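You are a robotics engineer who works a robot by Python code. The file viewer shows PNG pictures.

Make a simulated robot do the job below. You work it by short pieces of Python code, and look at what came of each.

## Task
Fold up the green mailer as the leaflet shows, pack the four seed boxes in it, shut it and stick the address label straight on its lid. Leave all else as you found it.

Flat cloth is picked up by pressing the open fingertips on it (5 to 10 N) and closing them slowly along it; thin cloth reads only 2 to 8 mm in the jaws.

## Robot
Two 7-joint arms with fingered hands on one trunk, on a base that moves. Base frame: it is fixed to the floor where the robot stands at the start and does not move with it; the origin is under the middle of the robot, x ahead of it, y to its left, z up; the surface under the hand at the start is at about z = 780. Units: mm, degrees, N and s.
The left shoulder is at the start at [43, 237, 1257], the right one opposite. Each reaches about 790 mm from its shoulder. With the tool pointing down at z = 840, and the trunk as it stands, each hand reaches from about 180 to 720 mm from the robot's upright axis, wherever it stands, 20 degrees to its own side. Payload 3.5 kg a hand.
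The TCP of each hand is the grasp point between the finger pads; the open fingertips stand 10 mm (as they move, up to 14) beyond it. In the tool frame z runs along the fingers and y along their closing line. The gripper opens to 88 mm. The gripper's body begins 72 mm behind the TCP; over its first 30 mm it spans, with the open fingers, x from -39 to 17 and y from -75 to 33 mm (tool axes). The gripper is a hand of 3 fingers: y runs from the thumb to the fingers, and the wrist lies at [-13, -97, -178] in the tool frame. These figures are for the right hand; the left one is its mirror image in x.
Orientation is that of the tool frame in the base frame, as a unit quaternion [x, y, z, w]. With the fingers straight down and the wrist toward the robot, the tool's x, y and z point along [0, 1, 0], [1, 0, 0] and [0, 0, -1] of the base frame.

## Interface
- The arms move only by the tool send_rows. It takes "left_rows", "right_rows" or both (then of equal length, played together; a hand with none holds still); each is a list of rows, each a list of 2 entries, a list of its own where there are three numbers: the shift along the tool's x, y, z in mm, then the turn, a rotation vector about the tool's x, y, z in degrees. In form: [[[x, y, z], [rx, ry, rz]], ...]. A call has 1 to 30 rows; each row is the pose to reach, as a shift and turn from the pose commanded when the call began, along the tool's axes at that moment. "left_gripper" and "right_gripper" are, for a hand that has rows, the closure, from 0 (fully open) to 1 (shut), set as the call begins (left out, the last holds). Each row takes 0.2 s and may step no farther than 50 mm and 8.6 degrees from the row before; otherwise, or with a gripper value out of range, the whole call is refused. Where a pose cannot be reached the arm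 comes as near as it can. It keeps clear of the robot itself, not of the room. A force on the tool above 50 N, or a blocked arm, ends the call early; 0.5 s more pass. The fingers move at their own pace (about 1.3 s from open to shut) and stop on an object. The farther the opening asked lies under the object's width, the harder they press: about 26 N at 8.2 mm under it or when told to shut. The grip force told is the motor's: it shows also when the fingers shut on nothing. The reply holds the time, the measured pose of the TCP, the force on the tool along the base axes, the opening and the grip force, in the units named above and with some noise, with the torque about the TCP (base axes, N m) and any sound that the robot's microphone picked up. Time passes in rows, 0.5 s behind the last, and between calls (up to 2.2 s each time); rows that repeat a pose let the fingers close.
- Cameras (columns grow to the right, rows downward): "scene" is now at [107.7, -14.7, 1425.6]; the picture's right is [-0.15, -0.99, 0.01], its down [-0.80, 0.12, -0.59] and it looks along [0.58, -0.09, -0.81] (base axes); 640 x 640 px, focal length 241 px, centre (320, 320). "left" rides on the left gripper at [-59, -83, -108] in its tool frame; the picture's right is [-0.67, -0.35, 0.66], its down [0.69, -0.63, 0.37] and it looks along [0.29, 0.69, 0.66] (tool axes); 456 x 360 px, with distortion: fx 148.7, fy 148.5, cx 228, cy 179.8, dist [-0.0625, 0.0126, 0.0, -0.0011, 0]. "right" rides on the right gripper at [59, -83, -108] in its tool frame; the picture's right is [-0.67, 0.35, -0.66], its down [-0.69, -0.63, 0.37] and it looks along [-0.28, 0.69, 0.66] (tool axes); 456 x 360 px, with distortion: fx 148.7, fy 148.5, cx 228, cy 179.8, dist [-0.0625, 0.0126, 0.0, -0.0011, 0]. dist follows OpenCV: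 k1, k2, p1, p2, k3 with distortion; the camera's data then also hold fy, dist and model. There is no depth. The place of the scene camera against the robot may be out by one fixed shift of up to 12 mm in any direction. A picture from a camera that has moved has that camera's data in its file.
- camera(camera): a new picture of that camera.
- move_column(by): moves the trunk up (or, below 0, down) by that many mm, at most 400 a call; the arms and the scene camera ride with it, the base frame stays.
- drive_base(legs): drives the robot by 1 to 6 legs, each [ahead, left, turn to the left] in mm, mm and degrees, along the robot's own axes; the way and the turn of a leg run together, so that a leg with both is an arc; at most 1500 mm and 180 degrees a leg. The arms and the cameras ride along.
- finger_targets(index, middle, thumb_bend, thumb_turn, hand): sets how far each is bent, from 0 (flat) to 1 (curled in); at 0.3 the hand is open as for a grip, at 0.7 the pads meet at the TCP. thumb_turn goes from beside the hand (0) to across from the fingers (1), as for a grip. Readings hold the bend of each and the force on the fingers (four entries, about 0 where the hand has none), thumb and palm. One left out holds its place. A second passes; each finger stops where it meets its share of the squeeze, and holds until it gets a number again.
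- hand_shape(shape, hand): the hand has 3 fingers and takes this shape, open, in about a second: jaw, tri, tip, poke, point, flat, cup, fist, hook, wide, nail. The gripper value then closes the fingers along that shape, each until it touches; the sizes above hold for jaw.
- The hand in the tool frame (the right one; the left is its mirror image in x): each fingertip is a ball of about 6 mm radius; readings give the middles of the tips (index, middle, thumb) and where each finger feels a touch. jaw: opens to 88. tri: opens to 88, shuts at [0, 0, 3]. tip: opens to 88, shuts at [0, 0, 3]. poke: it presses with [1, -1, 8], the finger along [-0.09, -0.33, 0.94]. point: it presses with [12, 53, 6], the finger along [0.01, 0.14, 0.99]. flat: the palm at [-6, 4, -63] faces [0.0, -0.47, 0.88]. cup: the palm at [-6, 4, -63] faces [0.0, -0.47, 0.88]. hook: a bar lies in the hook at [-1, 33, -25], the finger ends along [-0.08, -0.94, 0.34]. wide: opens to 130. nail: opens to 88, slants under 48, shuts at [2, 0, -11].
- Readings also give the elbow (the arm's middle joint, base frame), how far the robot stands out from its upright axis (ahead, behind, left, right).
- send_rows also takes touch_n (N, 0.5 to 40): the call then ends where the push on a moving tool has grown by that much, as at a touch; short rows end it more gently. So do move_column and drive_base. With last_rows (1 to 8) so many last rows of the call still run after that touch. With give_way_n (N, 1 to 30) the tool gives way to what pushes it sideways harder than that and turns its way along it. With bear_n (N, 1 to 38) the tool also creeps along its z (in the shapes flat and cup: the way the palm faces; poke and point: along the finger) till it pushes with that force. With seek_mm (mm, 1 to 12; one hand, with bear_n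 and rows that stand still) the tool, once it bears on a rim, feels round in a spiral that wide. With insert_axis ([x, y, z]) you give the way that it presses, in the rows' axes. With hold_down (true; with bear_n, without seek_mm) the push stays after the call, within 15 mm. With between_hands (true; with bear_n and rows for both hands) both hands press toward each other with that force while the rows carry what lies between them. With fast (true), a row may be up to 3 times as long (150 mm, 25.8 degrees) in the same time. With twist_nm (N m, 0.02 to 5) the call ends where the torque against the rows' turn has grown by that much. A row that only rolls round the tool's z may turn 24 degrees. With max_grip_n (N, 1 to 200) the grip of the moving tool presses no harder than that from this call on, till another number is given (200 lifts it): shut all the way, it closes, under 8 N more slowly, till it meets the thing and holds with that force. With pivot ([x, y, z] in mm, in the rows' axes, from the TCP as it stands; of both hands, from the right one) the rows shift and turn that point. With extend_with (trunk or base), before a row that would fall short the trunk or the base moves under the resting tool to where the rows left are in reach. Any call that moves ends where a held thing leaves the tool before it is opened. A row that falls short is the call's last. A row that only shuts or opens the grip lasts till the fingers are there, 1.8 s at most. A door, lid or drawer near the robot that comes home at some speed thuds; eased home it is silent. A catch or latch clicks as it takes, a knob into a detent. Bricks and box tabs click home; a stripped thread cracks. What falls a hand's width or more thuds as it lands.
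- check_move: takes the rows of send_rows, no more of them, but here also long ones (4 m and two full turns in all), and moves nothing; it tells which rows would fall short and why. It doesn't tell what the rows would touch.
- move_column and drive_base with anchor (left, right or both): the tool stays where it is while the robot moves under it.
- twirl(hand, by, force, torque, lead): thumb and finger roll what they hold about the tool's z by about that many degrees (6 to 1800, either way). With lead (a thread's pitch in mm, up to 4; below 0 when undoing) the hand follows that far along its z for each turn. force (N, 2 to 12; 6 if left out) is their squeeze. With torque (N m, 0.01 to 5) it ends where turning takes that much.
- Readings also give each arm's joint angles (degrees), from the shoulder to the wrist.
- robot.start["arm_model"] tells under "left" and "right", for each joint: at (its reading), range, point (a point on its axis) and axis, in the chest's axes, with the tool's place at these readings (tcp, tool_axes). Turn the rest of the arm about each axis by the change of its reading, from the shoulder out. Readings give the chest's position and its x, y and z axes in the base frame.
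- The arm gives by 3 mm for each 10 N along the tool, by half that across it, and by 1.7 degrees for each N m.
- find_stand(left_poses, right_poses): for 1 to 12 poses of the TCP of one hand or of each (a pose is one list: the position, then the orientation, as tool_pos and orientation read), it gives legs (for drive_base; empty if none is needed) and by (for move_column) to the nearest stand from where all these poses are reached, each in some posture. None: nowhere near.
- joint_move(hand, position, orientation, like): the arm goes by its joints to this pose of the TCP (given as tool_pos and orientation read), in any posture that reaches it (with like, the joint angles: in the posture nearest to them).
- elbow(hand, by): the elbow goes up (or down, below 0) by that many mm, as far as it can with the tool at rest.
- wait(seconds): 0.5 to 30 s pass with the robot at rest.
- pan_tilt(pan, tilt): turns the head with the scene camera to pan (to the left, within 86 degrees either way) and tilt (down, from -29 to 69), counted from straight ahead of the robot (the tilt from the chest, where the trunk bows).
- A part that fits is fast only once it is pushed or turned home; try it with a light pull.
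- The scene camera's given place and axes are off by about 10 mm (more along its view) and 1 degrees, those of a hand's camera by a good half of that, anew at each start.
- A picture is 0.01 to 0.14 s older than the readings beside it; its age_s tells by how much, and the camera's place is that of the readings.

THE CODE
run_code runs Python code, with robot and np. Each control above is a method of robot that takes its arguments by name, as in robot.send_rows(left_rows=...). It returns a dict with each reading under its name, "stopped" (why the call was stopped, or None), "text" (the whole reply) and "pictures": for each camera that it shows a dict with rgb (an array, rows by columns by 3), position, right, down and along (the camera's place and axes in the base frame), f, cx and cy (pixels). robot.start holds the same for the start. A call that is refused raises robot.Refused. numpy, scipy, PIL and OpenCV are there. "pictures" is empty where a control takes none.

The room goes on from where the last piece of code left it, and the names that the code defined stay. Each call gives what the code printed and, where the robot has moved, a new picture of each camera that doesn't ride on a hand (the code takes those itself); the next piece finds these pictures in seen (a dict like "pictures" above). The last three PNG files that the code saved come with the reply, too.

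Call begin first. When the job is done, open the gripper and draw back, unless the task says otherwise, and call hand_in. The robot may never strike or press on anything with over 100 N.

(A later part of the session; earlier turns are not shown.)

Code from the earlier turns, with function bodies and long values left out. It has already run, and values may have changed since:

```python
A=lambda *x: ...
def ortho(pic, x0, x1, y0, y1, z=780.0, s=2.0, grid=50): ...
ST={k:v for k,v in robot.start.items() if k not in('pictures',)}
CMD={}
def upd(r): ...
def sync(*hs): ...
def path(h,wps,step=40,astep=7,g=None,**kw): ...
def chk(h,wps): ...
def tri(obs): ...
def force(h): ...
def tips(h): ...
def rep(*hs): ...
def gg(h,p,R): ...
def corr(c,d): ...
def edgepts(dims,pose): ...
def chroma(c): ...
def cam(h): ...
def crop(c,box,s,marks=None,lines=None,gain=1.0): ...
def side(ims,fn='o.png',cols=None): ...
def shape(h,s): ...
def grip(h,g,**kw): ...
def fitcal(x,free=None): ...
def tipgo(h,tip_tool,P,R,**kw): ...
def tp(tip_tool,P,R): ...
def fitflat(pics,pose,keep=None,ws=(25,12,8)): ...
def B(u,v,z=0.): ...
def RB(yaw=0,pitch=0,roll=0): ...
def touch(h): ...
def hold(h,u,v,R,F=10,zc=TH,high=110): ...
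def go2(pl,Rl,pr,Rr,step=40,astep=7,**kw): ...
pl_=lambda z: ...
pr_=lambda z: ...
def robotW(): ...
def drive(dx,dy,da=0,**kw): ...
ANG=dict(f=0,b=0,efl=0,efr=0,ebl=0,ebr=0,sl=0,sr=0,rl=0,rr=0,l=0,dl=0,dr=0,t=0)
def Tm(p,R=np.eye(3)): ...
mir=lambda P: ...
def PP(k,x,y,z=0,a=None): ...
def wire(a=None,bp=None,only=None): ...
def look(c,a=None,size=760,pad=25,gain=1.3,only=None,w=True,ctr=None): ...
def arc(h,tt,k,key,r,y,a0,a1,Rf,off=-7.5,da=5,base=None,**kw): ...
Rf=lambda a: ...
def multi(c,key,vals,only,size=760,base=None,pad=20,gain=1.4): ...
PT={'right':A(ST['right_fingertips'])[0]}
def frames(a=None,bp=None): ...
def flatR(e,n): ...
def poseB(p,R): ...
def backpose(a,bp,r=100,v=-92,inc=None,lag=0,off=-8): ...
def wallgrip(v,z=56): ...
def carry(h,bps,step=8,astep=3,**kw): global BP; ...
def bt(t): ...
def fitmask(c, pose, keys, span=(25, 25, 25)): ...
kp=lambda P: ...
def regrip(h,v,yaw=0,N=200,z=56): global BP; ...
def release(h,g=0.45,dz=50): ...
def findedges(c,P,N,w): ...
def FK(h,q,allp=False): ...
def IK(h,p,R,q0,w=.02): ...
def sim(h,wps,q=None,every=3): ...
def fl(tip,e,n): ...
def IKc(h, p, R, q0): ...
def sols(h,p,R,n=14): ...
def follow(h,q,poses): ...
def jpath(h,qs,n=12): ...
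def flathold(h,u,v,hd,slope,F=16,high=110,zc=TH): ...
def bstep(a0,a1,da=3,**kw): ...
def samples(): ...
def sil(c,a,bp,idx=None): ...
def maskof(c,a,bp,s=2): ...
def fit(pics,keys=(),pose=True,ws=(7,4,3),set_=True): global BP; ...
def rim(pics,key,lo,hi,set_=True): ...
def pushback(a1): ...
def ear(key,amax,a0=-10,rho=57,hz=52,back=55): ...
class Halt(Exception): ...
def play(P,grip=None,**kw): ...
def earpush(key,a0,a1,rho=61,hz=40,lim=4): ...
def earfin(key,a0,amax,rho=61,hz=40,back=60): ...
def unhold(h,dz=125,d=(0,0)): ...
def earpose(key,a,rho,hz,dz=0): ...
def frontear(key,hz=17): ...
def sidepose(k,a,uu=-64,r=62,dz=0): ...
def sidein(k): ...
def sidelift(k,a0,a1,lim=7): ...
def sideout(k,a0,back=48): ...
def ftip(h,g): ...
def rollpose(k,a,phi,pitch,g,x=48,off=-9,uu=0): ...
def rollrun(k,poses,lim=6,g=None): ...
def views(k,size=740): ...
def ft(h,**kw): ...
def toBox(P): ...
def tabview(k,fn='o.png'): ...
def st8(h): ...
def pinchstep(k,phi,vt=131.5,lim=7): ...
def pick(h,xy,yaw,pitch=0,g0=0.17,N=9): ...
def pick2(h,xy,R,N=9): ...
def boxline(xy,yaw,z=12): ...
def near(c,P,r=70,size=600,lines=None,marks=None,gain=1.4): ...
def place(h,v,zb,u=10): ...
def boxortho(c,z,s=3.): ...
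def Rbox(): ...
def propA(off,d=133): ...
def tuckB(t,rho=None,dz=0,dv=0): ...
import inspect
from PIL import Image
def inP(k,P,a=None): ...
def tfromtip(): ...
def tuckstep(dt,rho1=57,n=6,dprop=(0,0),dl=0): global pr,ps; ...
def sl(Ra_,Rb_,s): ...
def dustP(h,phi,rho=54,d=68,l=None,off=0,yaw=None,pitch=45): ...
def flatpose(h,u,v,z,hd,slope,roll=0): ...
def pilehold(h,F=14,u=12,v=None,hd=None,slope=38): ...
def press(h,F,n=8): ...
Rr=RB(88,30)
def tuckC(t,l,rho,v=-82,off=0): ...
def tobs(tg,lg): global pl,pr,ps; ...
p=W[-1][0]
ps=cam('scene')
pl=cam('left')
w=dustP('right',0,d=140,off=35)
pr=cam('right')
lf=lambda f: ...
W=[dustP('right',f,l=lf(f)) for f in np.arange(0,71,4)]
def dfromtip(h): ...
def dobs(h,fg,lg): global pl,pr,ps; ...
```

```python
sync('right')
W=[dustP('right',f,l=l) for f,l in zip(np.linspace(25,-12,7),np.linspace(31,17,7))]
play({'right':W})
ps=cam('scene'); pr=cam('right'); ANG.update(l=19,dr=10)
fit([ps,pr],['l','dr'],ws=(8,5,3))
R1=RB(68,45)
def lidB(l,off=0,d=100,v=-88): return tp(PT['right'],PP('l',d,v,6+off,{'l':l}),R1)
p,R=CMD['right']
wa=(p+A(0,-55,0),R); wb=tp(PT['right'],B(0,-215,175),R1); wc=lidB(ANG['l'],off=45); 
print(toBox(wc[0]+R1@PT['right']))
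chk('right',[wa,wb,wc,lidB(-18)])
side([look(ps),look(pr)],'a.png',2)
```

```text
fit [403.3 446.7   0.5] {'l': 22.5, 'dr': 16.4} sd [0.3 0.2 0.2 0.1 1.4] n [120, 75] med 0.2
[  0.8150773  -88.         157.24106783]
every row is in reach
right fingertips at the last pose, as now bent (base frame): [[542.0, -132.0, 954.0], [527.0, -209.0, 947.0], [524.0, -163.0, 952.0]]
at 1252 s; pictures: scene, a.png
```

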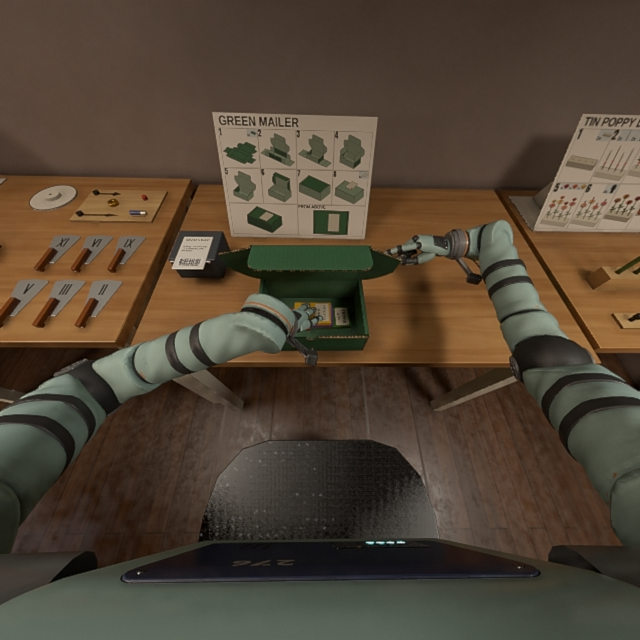

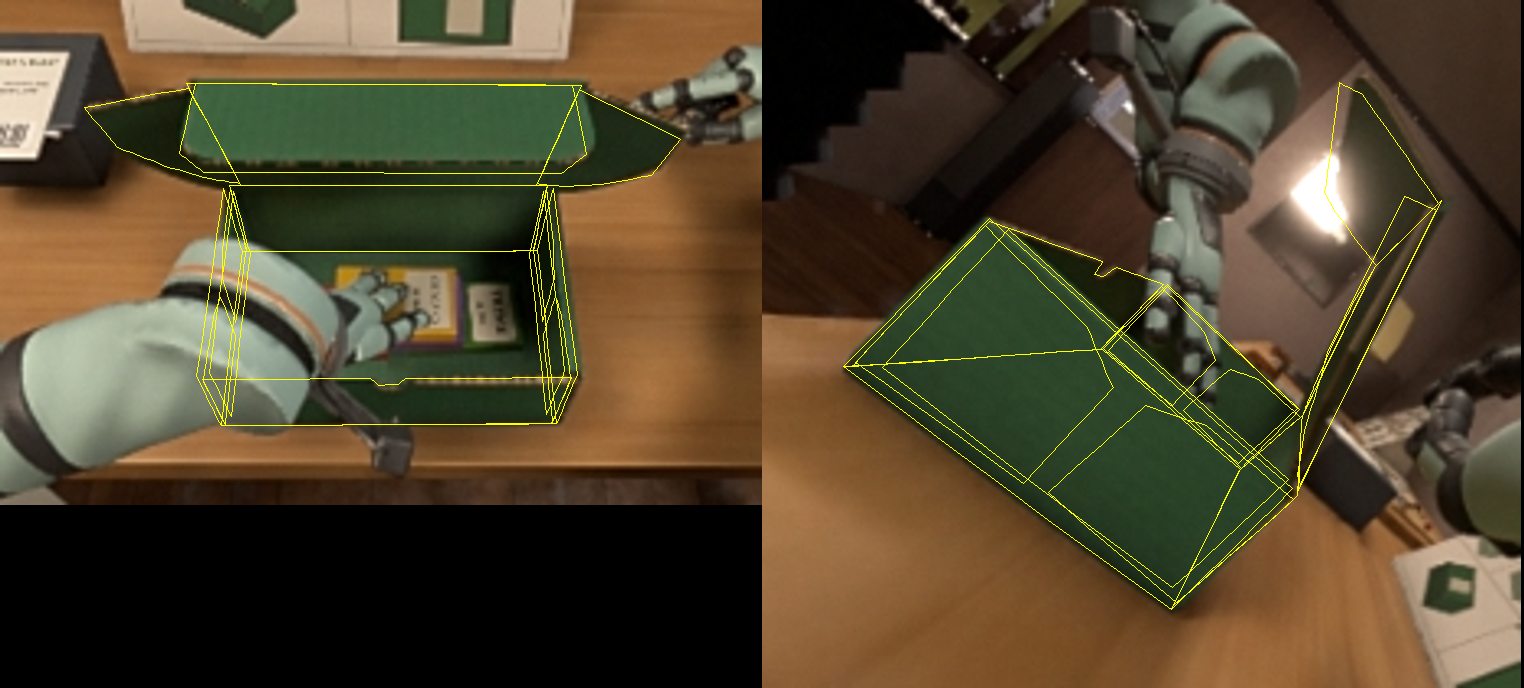

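```python
R1=RB(55,48)
wb=tp(PT['right'],B(0,-215,165),R1); wc=lidB(ANG['l'],off=40,d=95,v=-85)
path('right',[wa,wb,wc,lidB(ANG['l'],off=5,d=95,v=-85)],step=20)
r=play({'right':[lidB(l,d=95,v=-85) for l in np.arange(21,-19,-3)]},touch_n=6)
print(force('right').round(1),ST['right_finger forces'])
path('right',[lidB(0,d=95,v=-85),lidB(20,d=95,v=-85)],step=10)
ps=cam('scene'); pr=cam('right'); pl=cam('left'); ANG.update(l=0,t=63)
fit([ps,pr,pl],['l','dr'],ws=(10,7,5,3)); rim([ps,pr],'t',45,80)
side([look(ps),look(pr)],'a.png',2)
```

```text
[-2.  -0.  -0.4] [1.3, 0.4, 0.0, 0.0, 0.0, 0.0]
fit [404.3 445.7   0.5] {'l': -4.5, 'dr': 12.3} sd [0.1 0.2 0.1 0.2 2.5] n [71, 59, 57] med 0.39
rim t 67.5 [(68.0, 0.067), (57.5, 0.025)]
at 1262 s; pictures: scene, a.png
```

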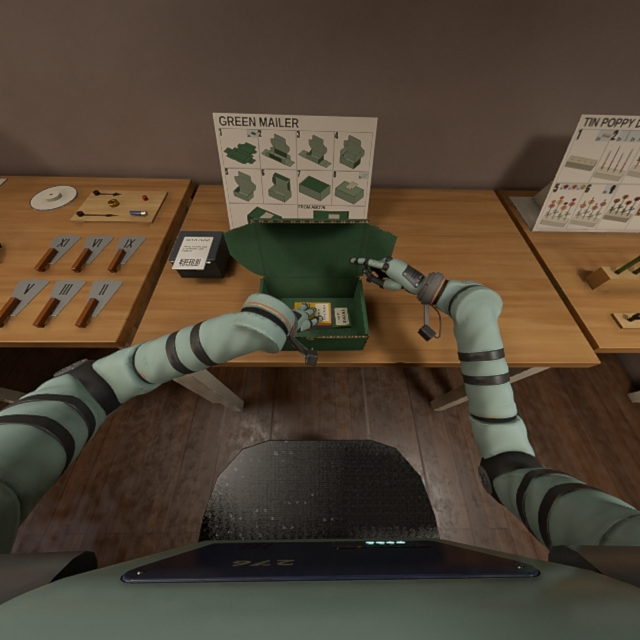

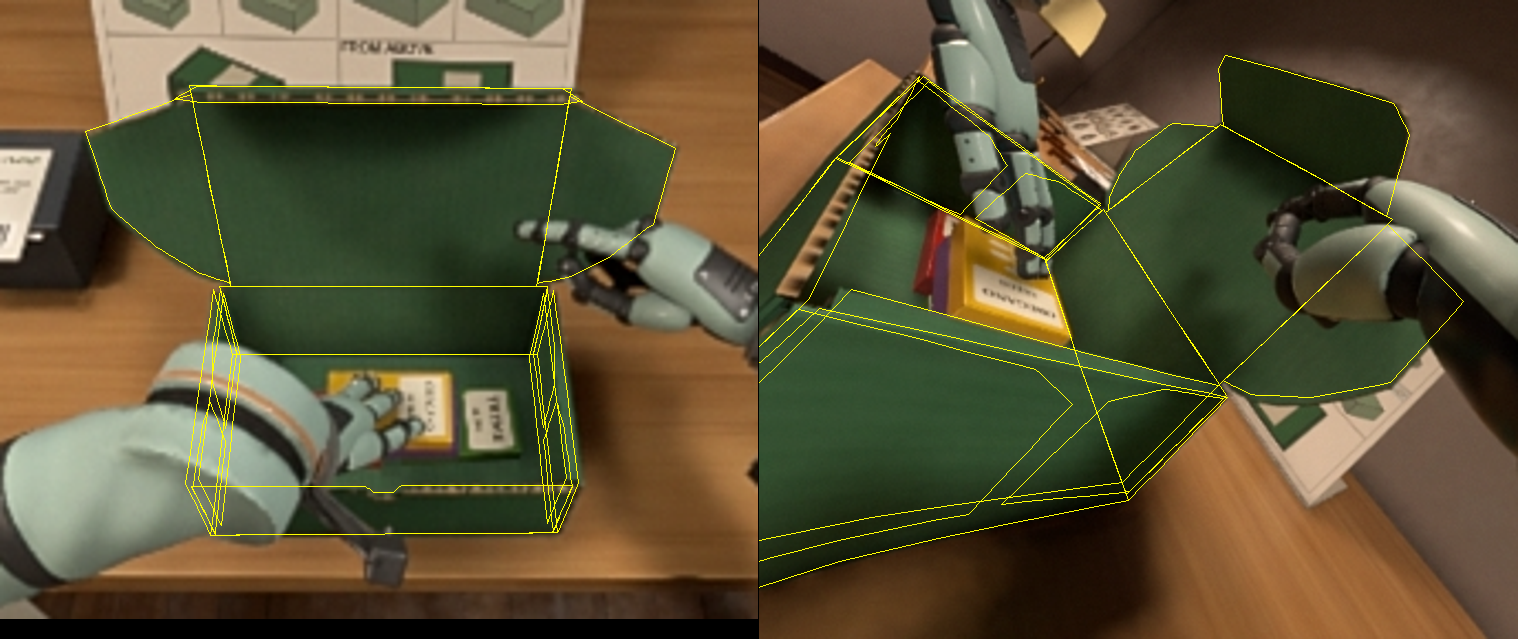

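```python
ANG['t']=65
w1=tp(PT['right'],B(40,-205,155),RB(65,46)); w2=tp(PT['right'],B(112,-205,150),RB(78,45))
path('right',[w1,w2,dustP('right',12,rho=55,d=62,off=16),dustP('right',12,rho=55,d=62,off=4)],step=20)
lf=lambda f: np.interp(f,[12,30,45,80,135],[-4.5,8,8,1,-8])
W=[dustP('right',f,rho=np.interp(f,[12,45],[55,52]),d=62,l=lf(f)) for f in np.arange(12,77,3.2)]
r=play({'right':W},touch_n=7)
dobs('right',72,3)
```

```text
[ 1.4 -3.6 -0.2] [2.8, 0.1, 0.1, 0.1, 0.1, 0.1]
fit [404.3 445.9   0.3] {'l': 13.4} sd [0.1 0.2 0.1 0.1] n [100, 98, 63] med 0.36
from tip 70.3296771707782
rim dr 64.5 [(67.5, 0.029), (83.5, 0.0), (76.0, 0.014)]
tip in flap [40.1 71.4 -9. ]
at 1270 s; pictures: scene, a.png
```

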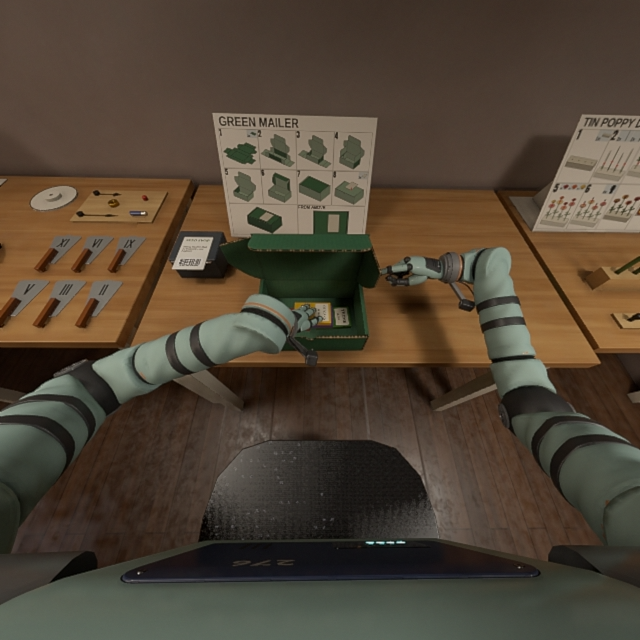

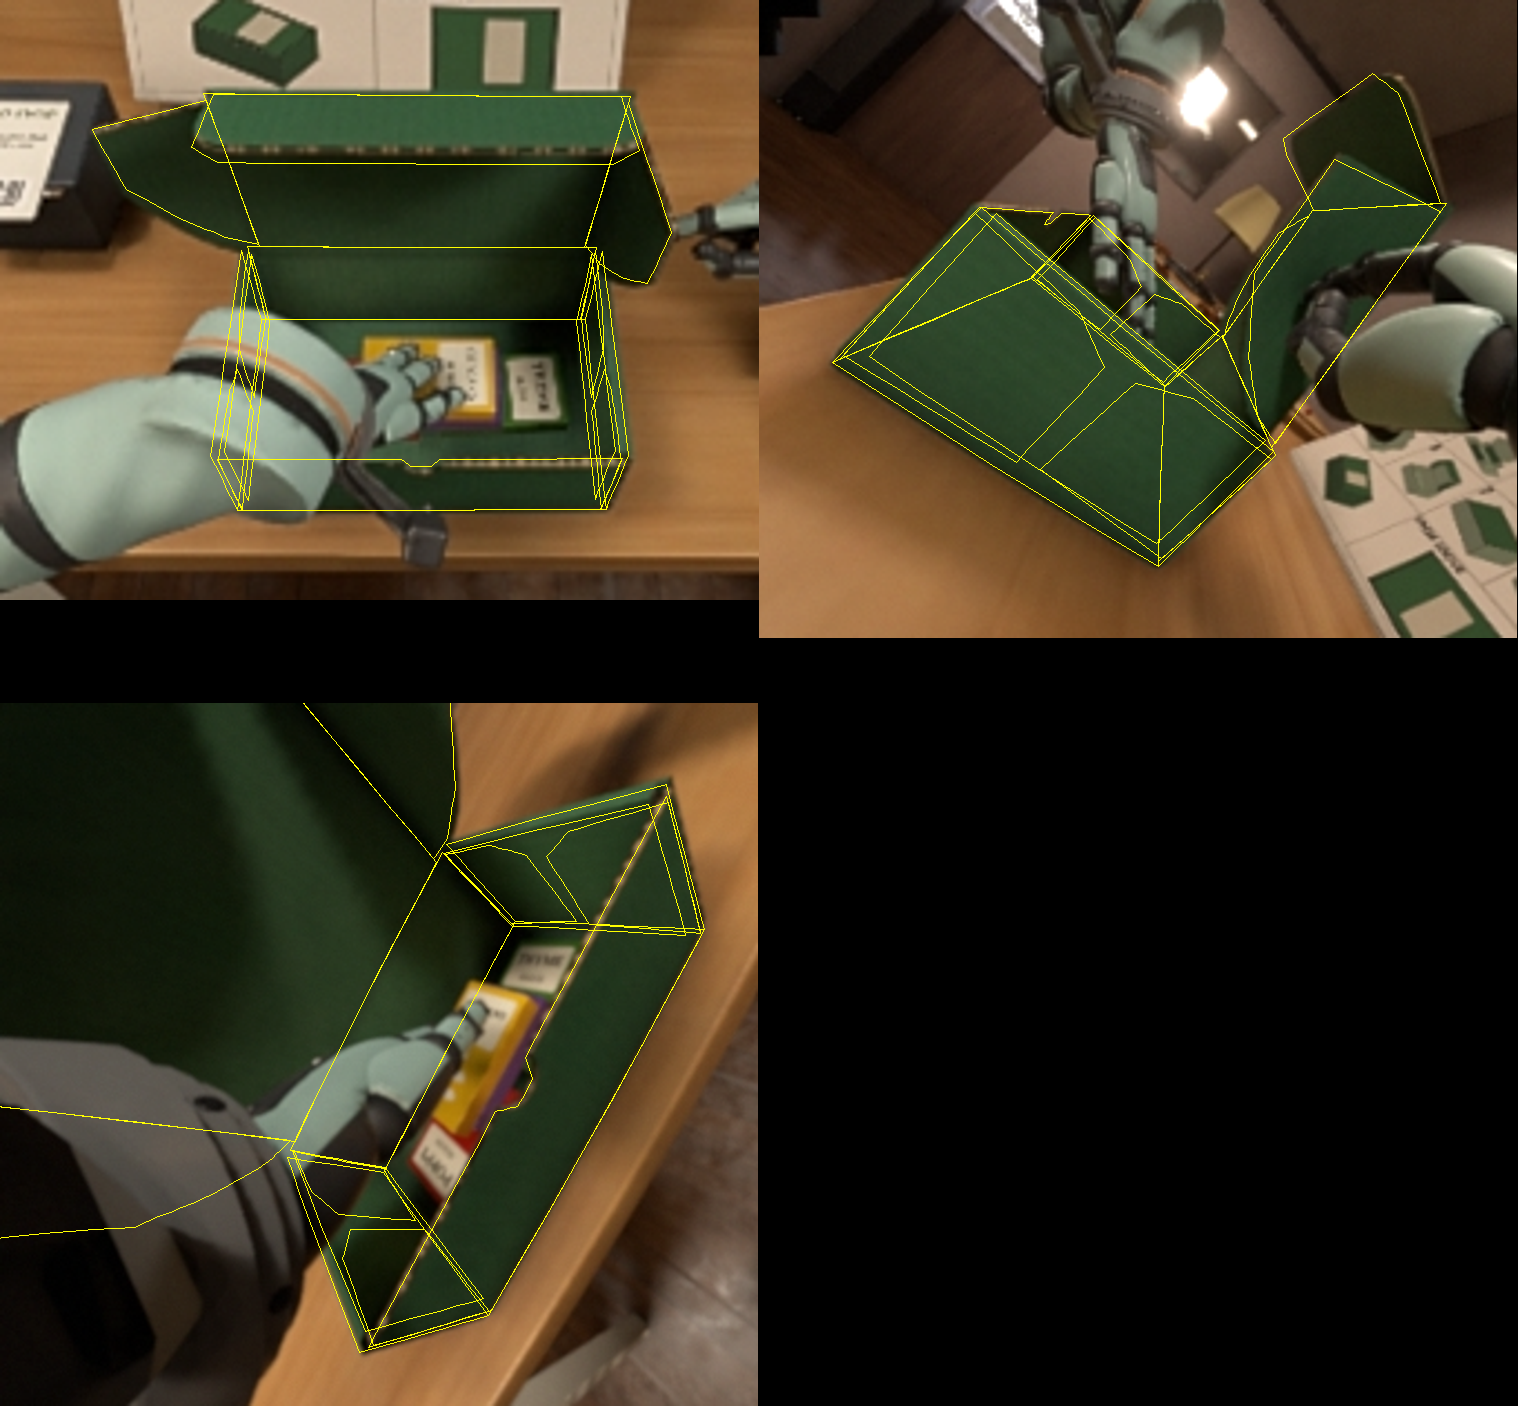

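```python
sync('right')
def dustarc(h,f1,l1,rho1,d1,n):
    k='dr' if h=='right' else 'dl'; s=1 if h=='right' else -1
    q=inP(k,tips(h)[0]); f0=ANG[k]; l0=ANG['l']
    W=[dustP(h,f0+(f1-f0)*x,rho=q[0]+(rho1-q[0])*x,d=s*q[1]+(d1-s*q[1])*x,l=l0+(l1-l0)*x) for x in np.linspace(0,1,n+1)]
    off=CMD[h][0]-W[0][0]; print('off',off.round(1))
    return play({h:[(p+off,R) for p,R in W[1:]]},touch_n=7)
dustarc('right',120,5,48,68,16)
dobs('right',118,5)
```

```text
off [-0.5  0.3 -1. ]
[ 0.4 -2.1 -1.4] [1.9, 0.0, 0.0, 0.0, 0.0, 0.0]
fit [404.  447.    0.2] {'l': 6.9} sd [0.2 0.1 0.1 0.2] n [100, 88, 57] med 0.41
from tip 122.33072090160748
rim dr 124.5 [(125.0, 0.052), (123.5, 0.022), (108.5, 0.004)]
tip in flap [47.  70.2 -9. ]
at 1273 s; pictures: scene, a.png
```

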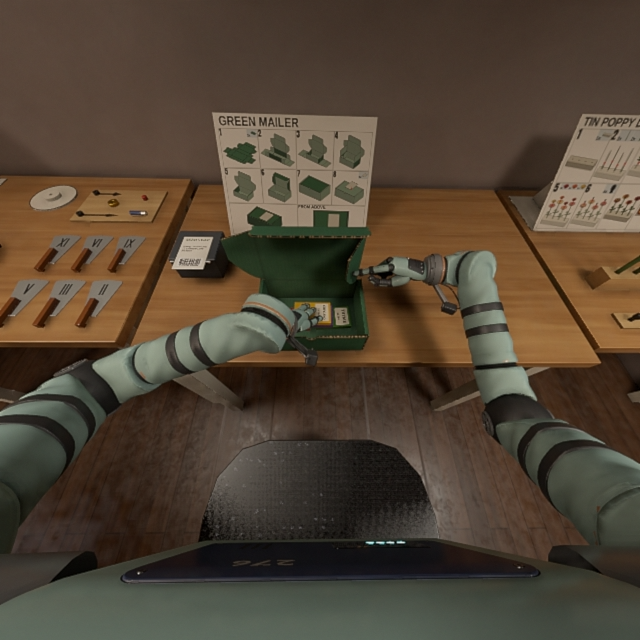

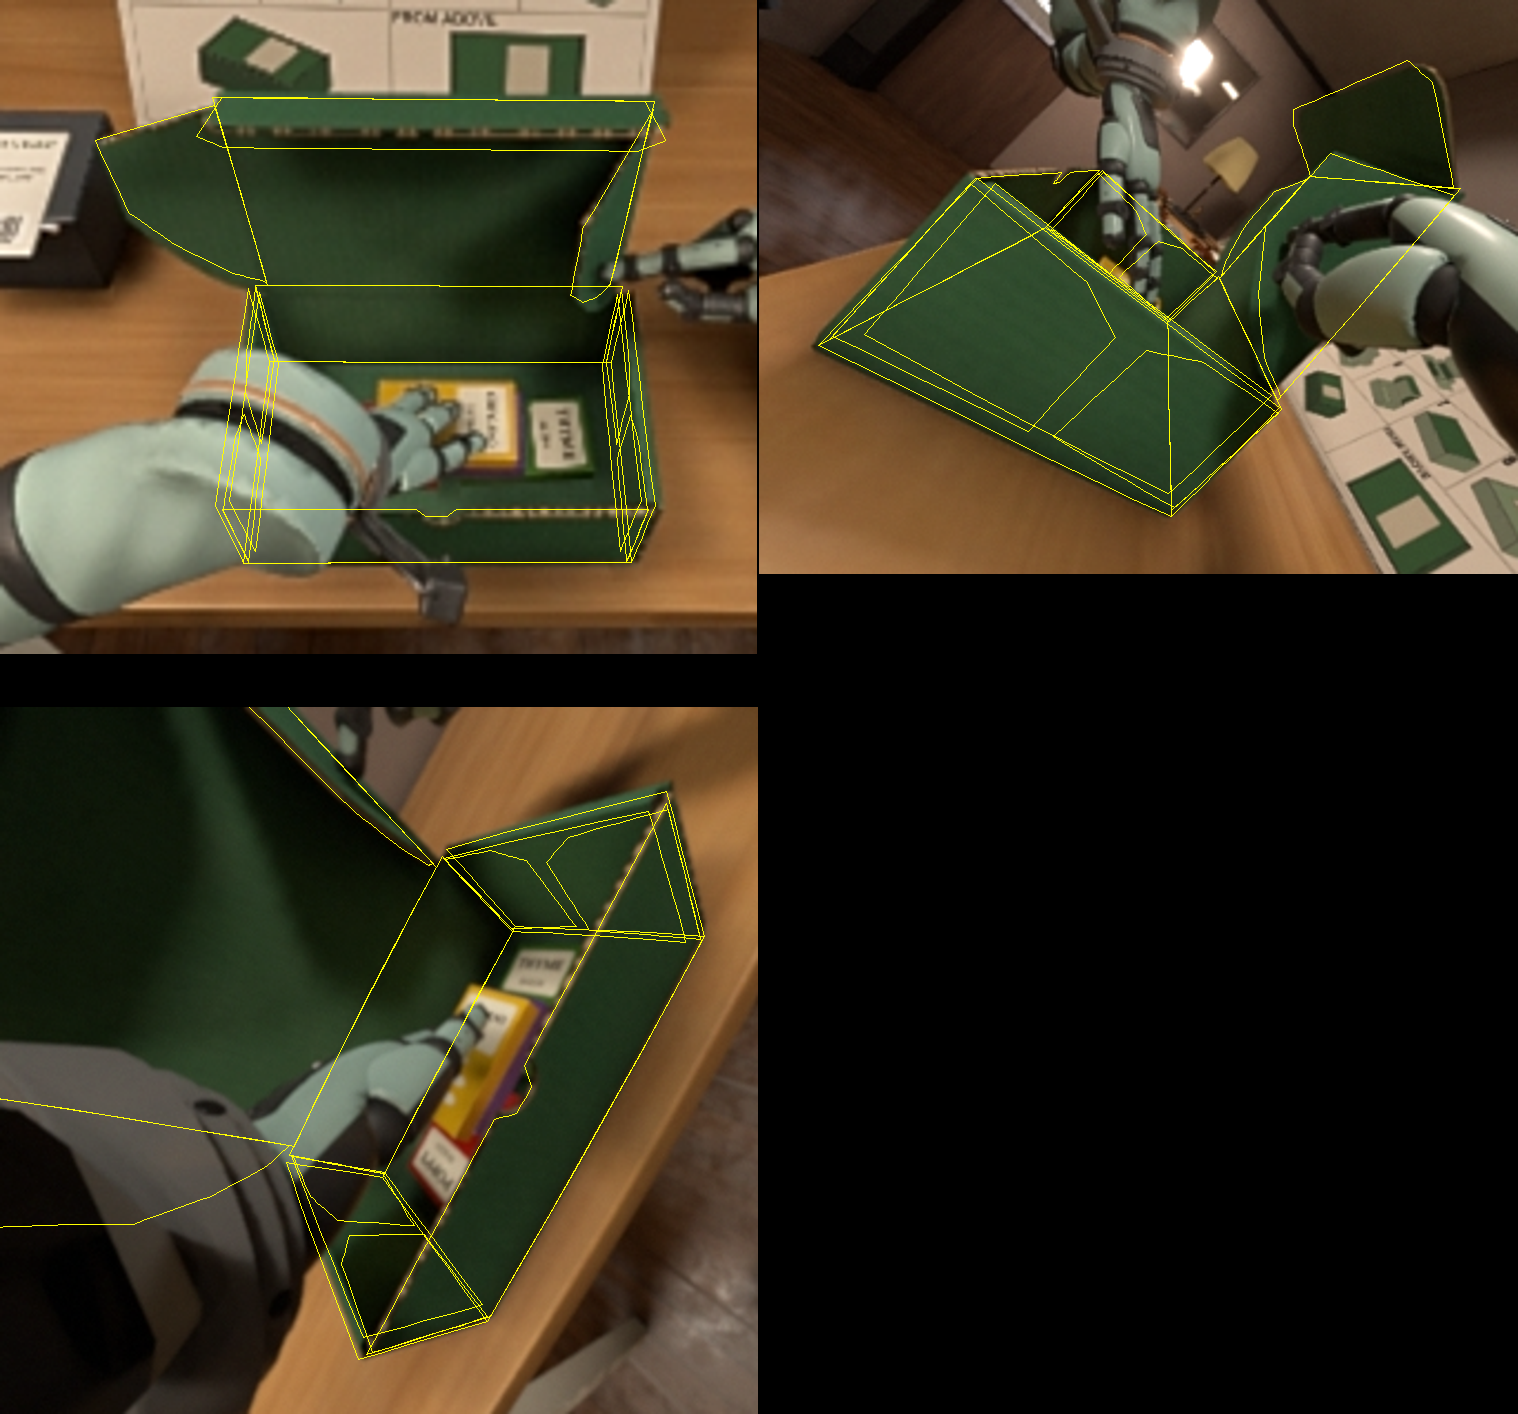

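```python
sync('right')
dustarc('right',137,3,48,69,6)
dobs('right',135,4)
l0=ANG['l']
W=[dustP('right',f,rho=50,d=69,l=l0+4) for f in np.linspace(128,75,9)]
play({'right':W+[(W[-1][0]+A(0,-25,0),W[-1][1]),(W[-1][0]+A(-10,-50,10),W[-1][1])]})
ps=cam('scene'); pr=cam('right'); pl=cam('left'); ANG.update(dr=91,l=l0+4)
rim([ps,pr],'t',45,75)
fit([ps,pr,pl],['l','dr'],ws=(8,5,3)); rim([ps,pl],'dr',75,110,False)
side([look(ps),look(pr),look(pl)],'b.png',2)
```

```text
off [-0.  -2.  -1.1]
[-1.2 -1.7  0.7] [2.6, 0.0, 0.0, 0.0, 0.0, 0.0]
fit [404.3 445.7   0.4] {'l': 3.1} sd [0.1 0.1 0.1 0.2] n [106, 94, 75] med 0.34
from tip 136.8125449448354
rim dr 138.0 [(138.0, 0.047), (137.5, 0.035), (127.5, 0.003)]
tip in flap [47.2 68.3 -9. ]
rim t 59.5 [(59.5, 0.08), (51.0, 0.031)]
fit [404.3 445.6   0.2] {'l': 6.5, 'dr': 92.9} sd [0.1 0.2 0.1 0.2 0.6] n [101, 104, 58] med 0.32
rim dr 91.0 [(90.5, 0.031), (91.5, 0.003)]
at 1278 s; pictures: scene, a.png, b.png
```

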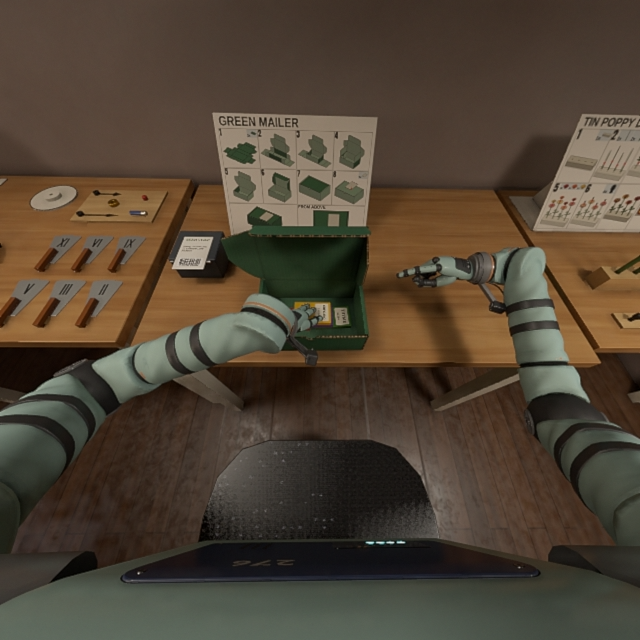

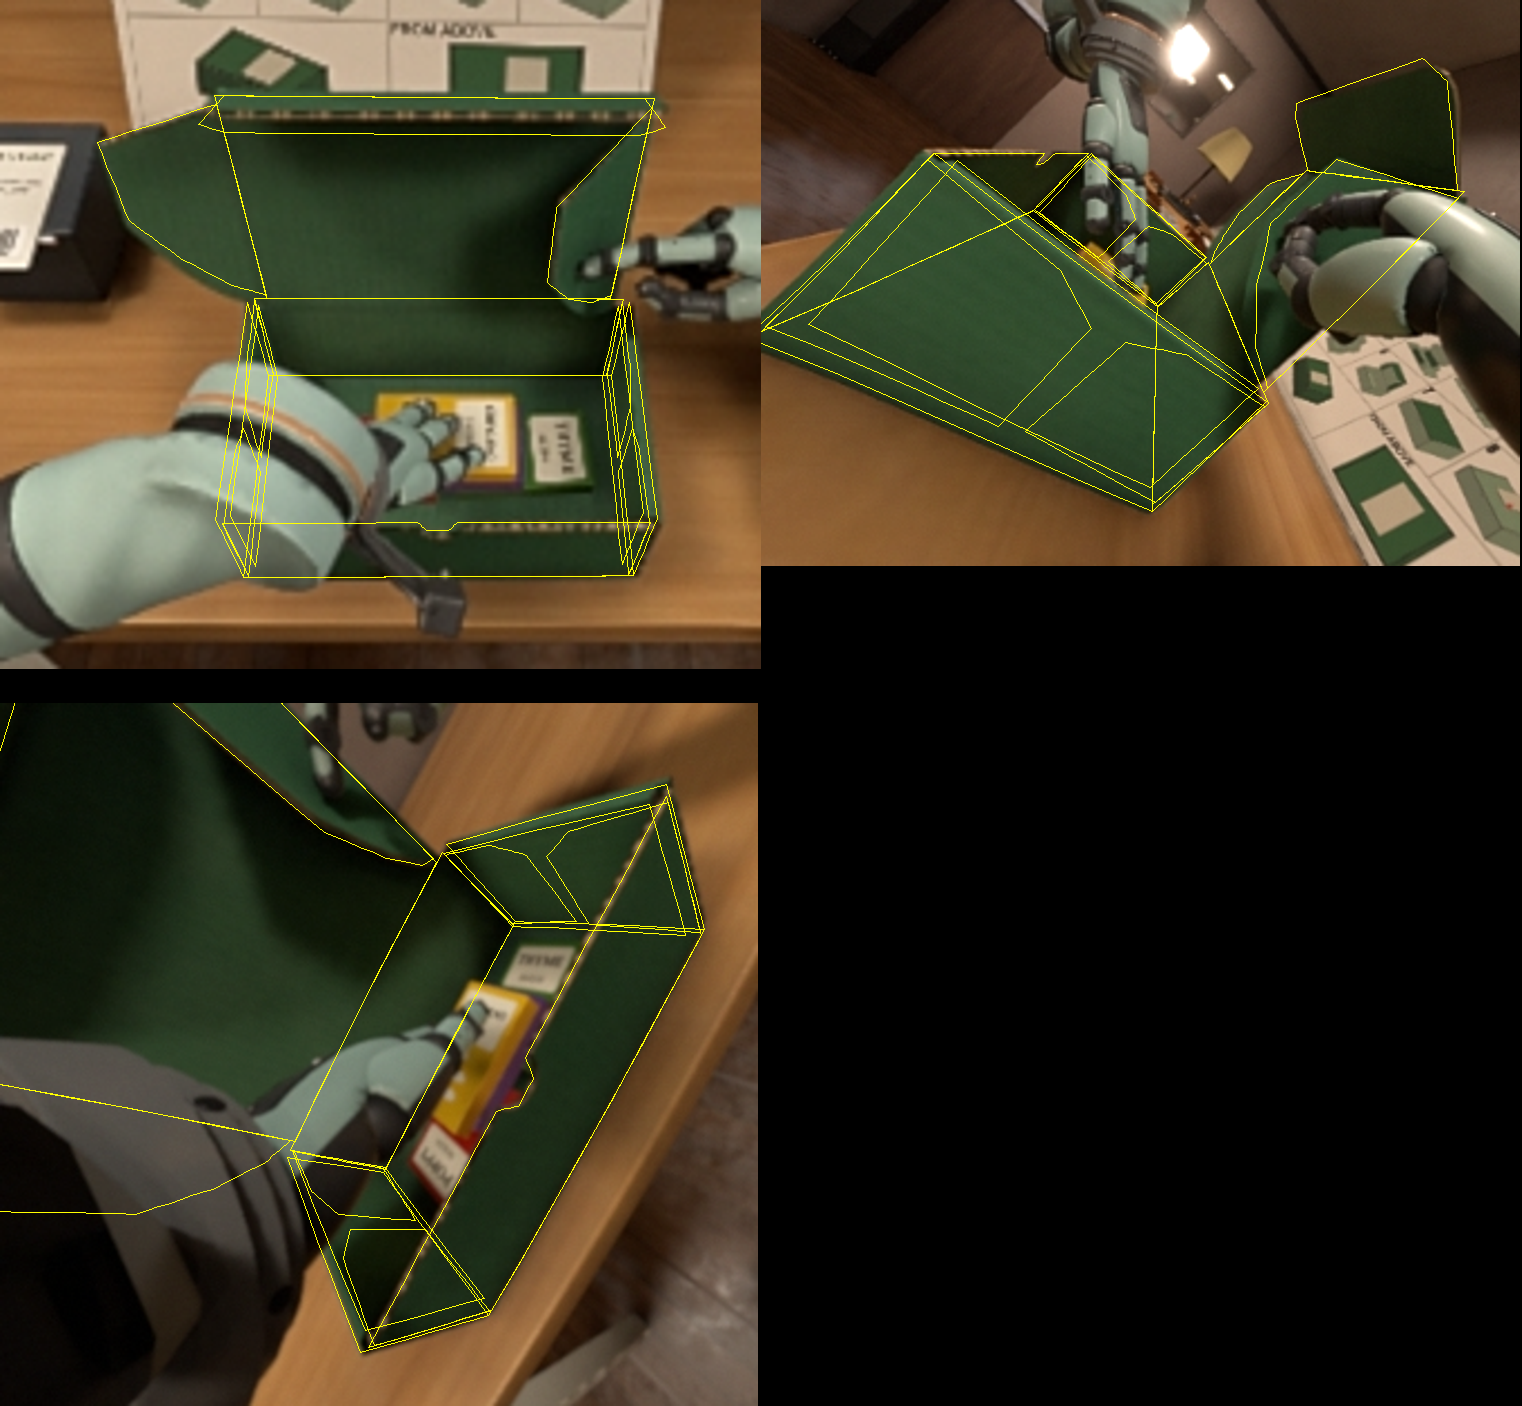

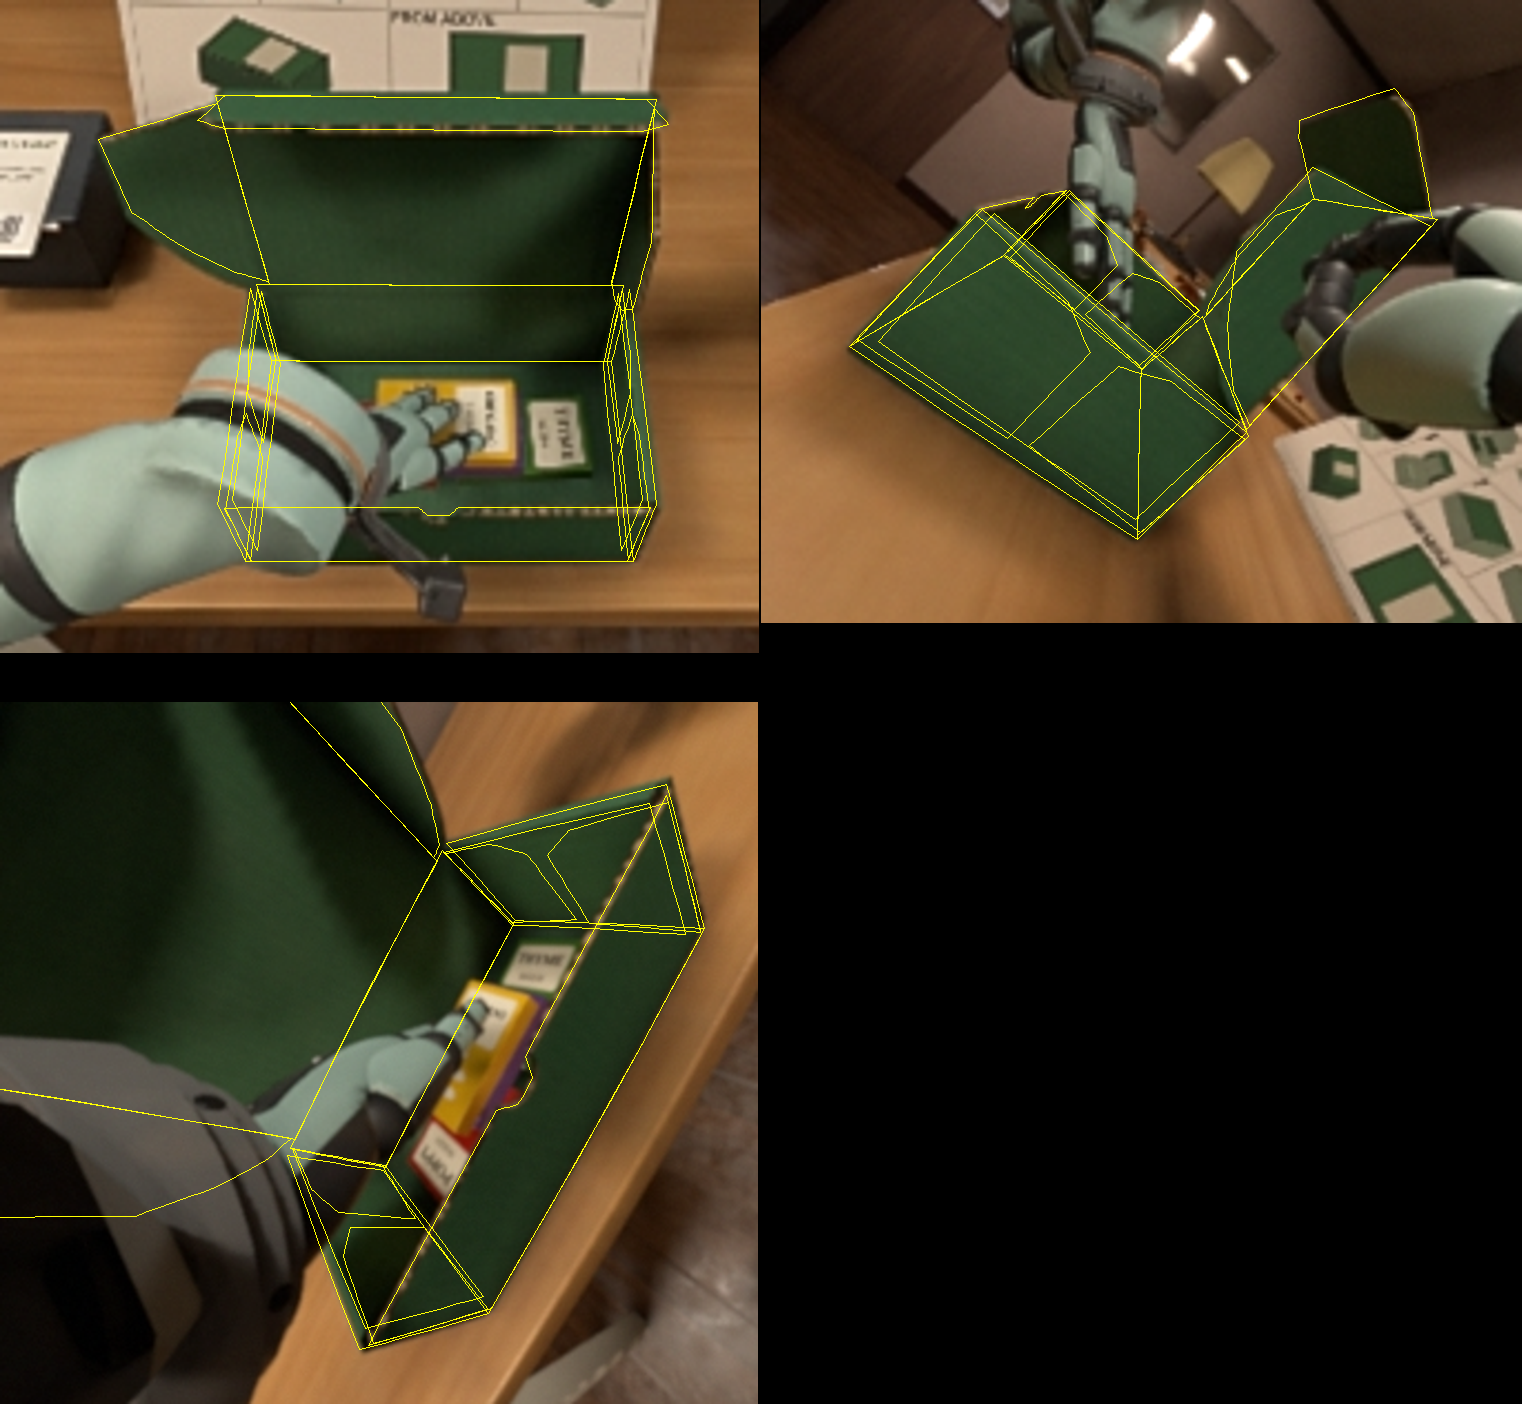

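```python
upd(robot.wait(seconds=20))
ps=cam('scene'); pr=cam('right'); pl=cam('left')
rim([ps,pr],'t',45,75)
fit([ps,pr,pl],['l','dr'],ws=(5,3)); rim([ps,pl],'dr',75,110,False)
side([look(ps),look(pl)],'b.png',2)
```

```text
rim t 61.0 [(61.0, 0.082), (60.0, 0.028)]
fit [404.6 445.4   0. ] {'l': 6.5, 'dr': 93.3} sd [0.1 0.2 0.1 0.2 0.7] n [101, 103, 61] med 0.38
rim dr 91.0 [(91.0, 0.032), (91.0, 0.003)]
at 1298 s; pictures: scene, b.png
```

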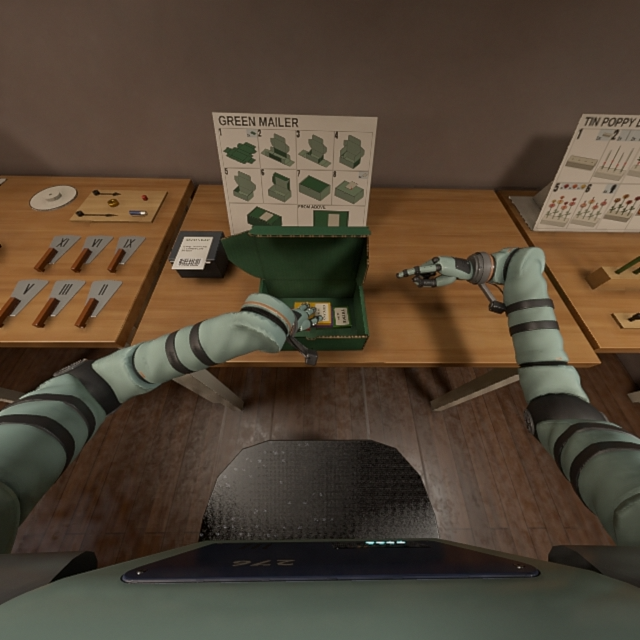

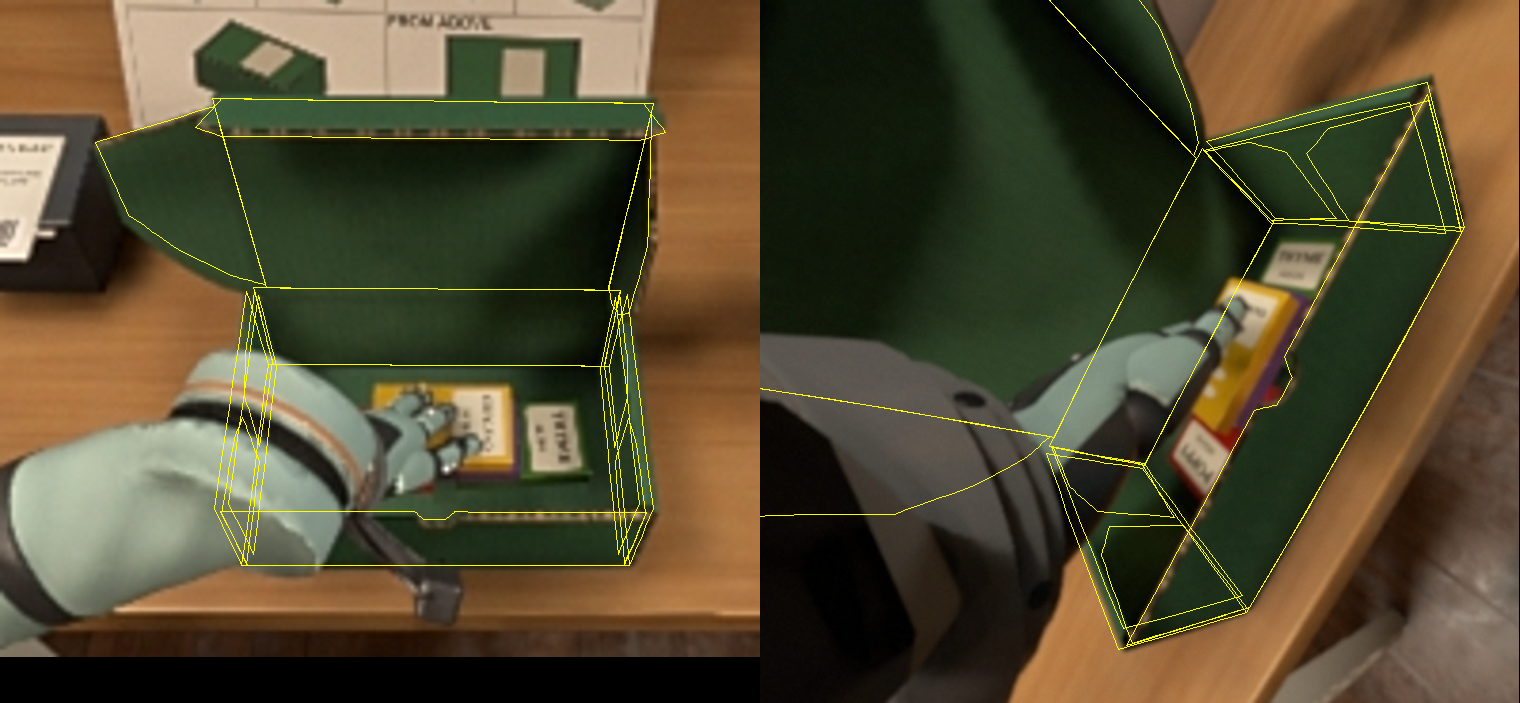

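```python
ANG['dr']=92; ANG['t']=60.5
sync('left'); p,R=CMD['left']
path('left',[(p+A(0,0,14),R)],step=5)
sync('left')
path('left',[flatpose('left',-15,2,135,-20,38),flatpose('left',-60,80,170,-20,38)],step=20)
shape('left','point')
tg=(A(420,790,960),RB(-20,10))
chk('left',[tg]); path('left',[tg],step=30)
ps=cam('scene'); pl=cam('left'); pr=cam('right')
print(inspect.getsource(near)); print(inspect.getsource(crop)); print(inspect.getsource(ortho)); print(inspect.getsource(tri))
Image.fromarray(np.asarray(pl['rgb'])).resize((1140,900),Image.LANCZOS).save('l.png')
```

```text
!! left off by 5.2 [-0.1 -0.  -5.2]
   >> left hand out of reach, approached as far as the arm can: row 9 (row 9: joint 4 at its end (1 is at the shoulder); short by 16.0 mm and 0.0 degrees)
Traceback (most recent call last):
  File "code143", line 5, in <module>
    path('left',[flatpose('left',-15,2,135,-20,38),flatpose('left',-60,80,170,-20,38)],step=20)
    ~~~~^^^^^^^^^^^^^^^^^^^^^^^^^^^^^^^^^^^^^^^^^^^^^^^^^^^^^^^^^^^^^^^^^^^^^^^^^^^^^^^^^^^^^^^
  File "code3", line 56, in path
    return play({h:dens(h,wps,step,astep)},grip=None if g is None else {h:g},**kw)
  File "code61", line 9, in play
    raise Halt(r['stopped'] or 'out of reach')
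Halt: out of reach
at 1301 s; pictures: scene
```

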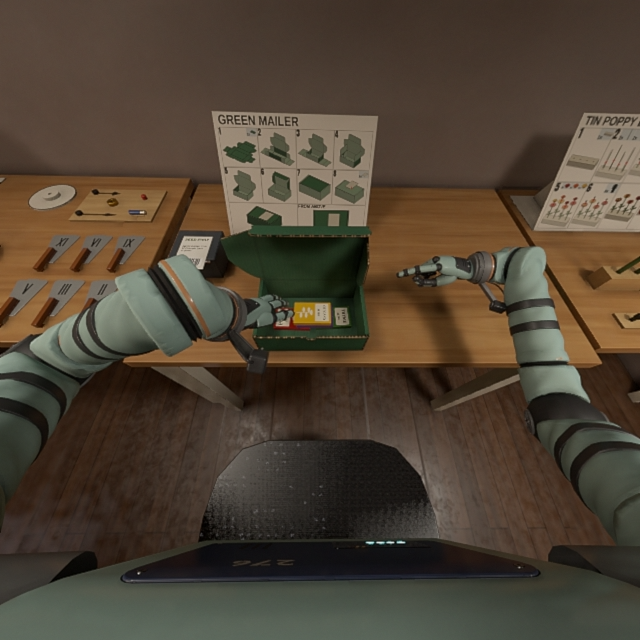

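```python
shape('left','point')
p,R=CMD['left']; print(toBox(p))
m=(B(-50,190,165),RB(-40,10))
tg=(A(440,770,950),RB(-15,5))
r=chk('left',[m,tg])
if 'every row' in r['text']:
    path('left',[m,tg],step=30)
ps=cam('scene'); pl=cam('left'); pr=cam('right')
Image.fromarray(np.asarray(pl['rgb'])).resize((1140,900),Image.LANCZOS).save('l.png')
```

```text
[-126.59648251   82.89737937  152.6       ]
every row is in reach
left fingertips at the last pose, as now bent (base frame): [[540.0, 254.0, 955.0], [484.0, 293.0, 995.0], [511.0, 260.0, 975.0]]
at 1305 s; pictures: scene, l.png
```

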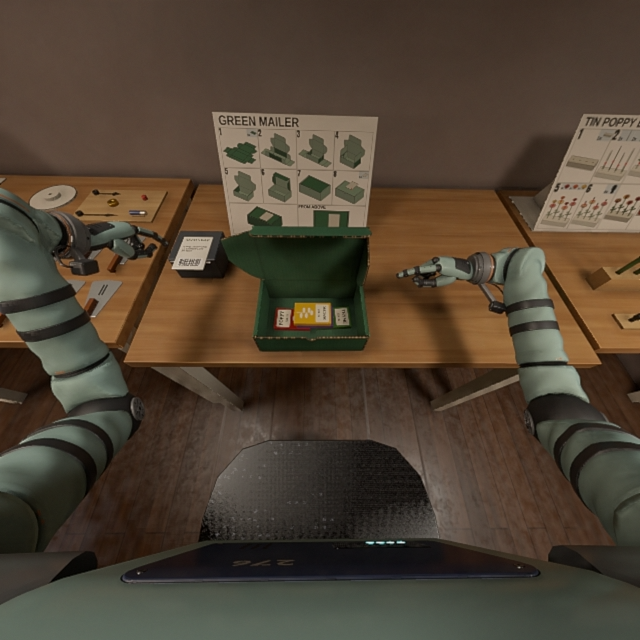

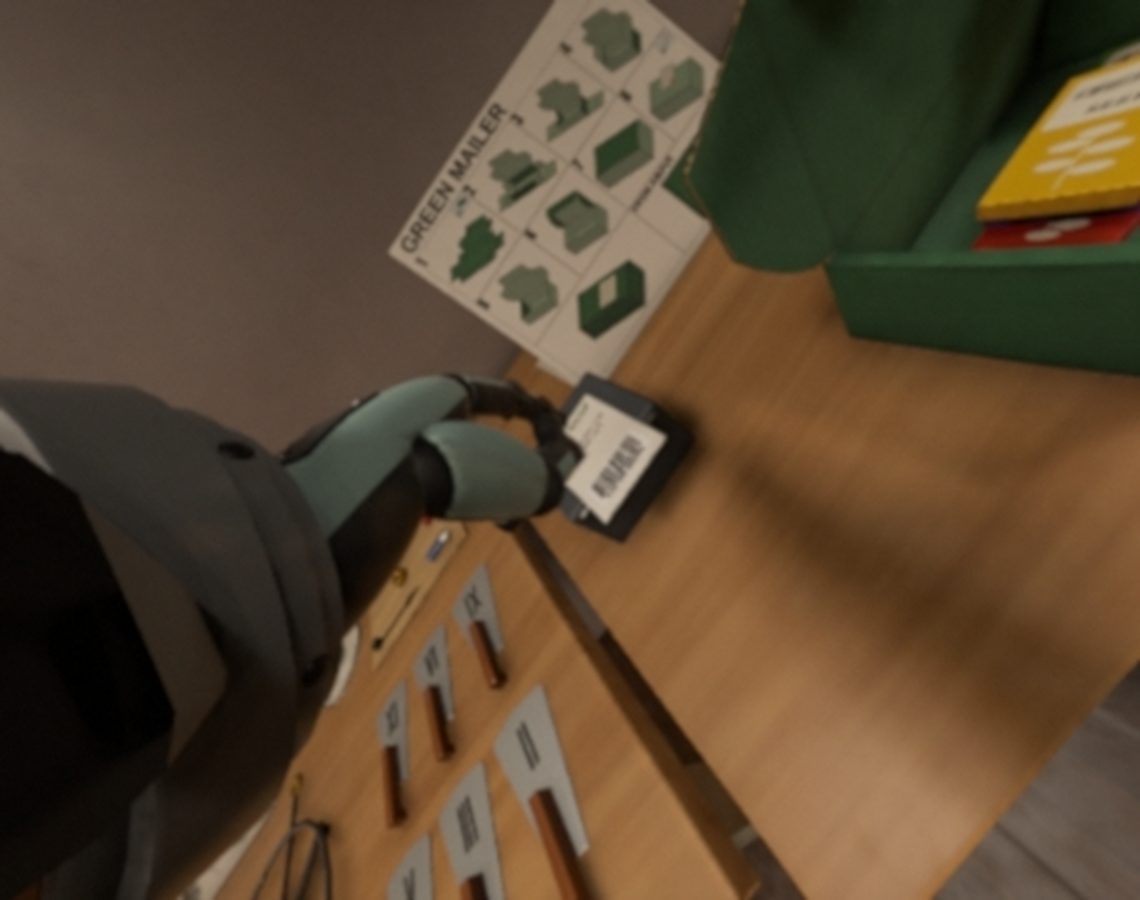

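```python
PL1=pl; PS1=ps
side([crop(ps,(160,220,240,300),9.5),crop(pl,(210,140,290,220),9.5)],'a.png')
```

```text
at 1305 s; pictures: a.png
```

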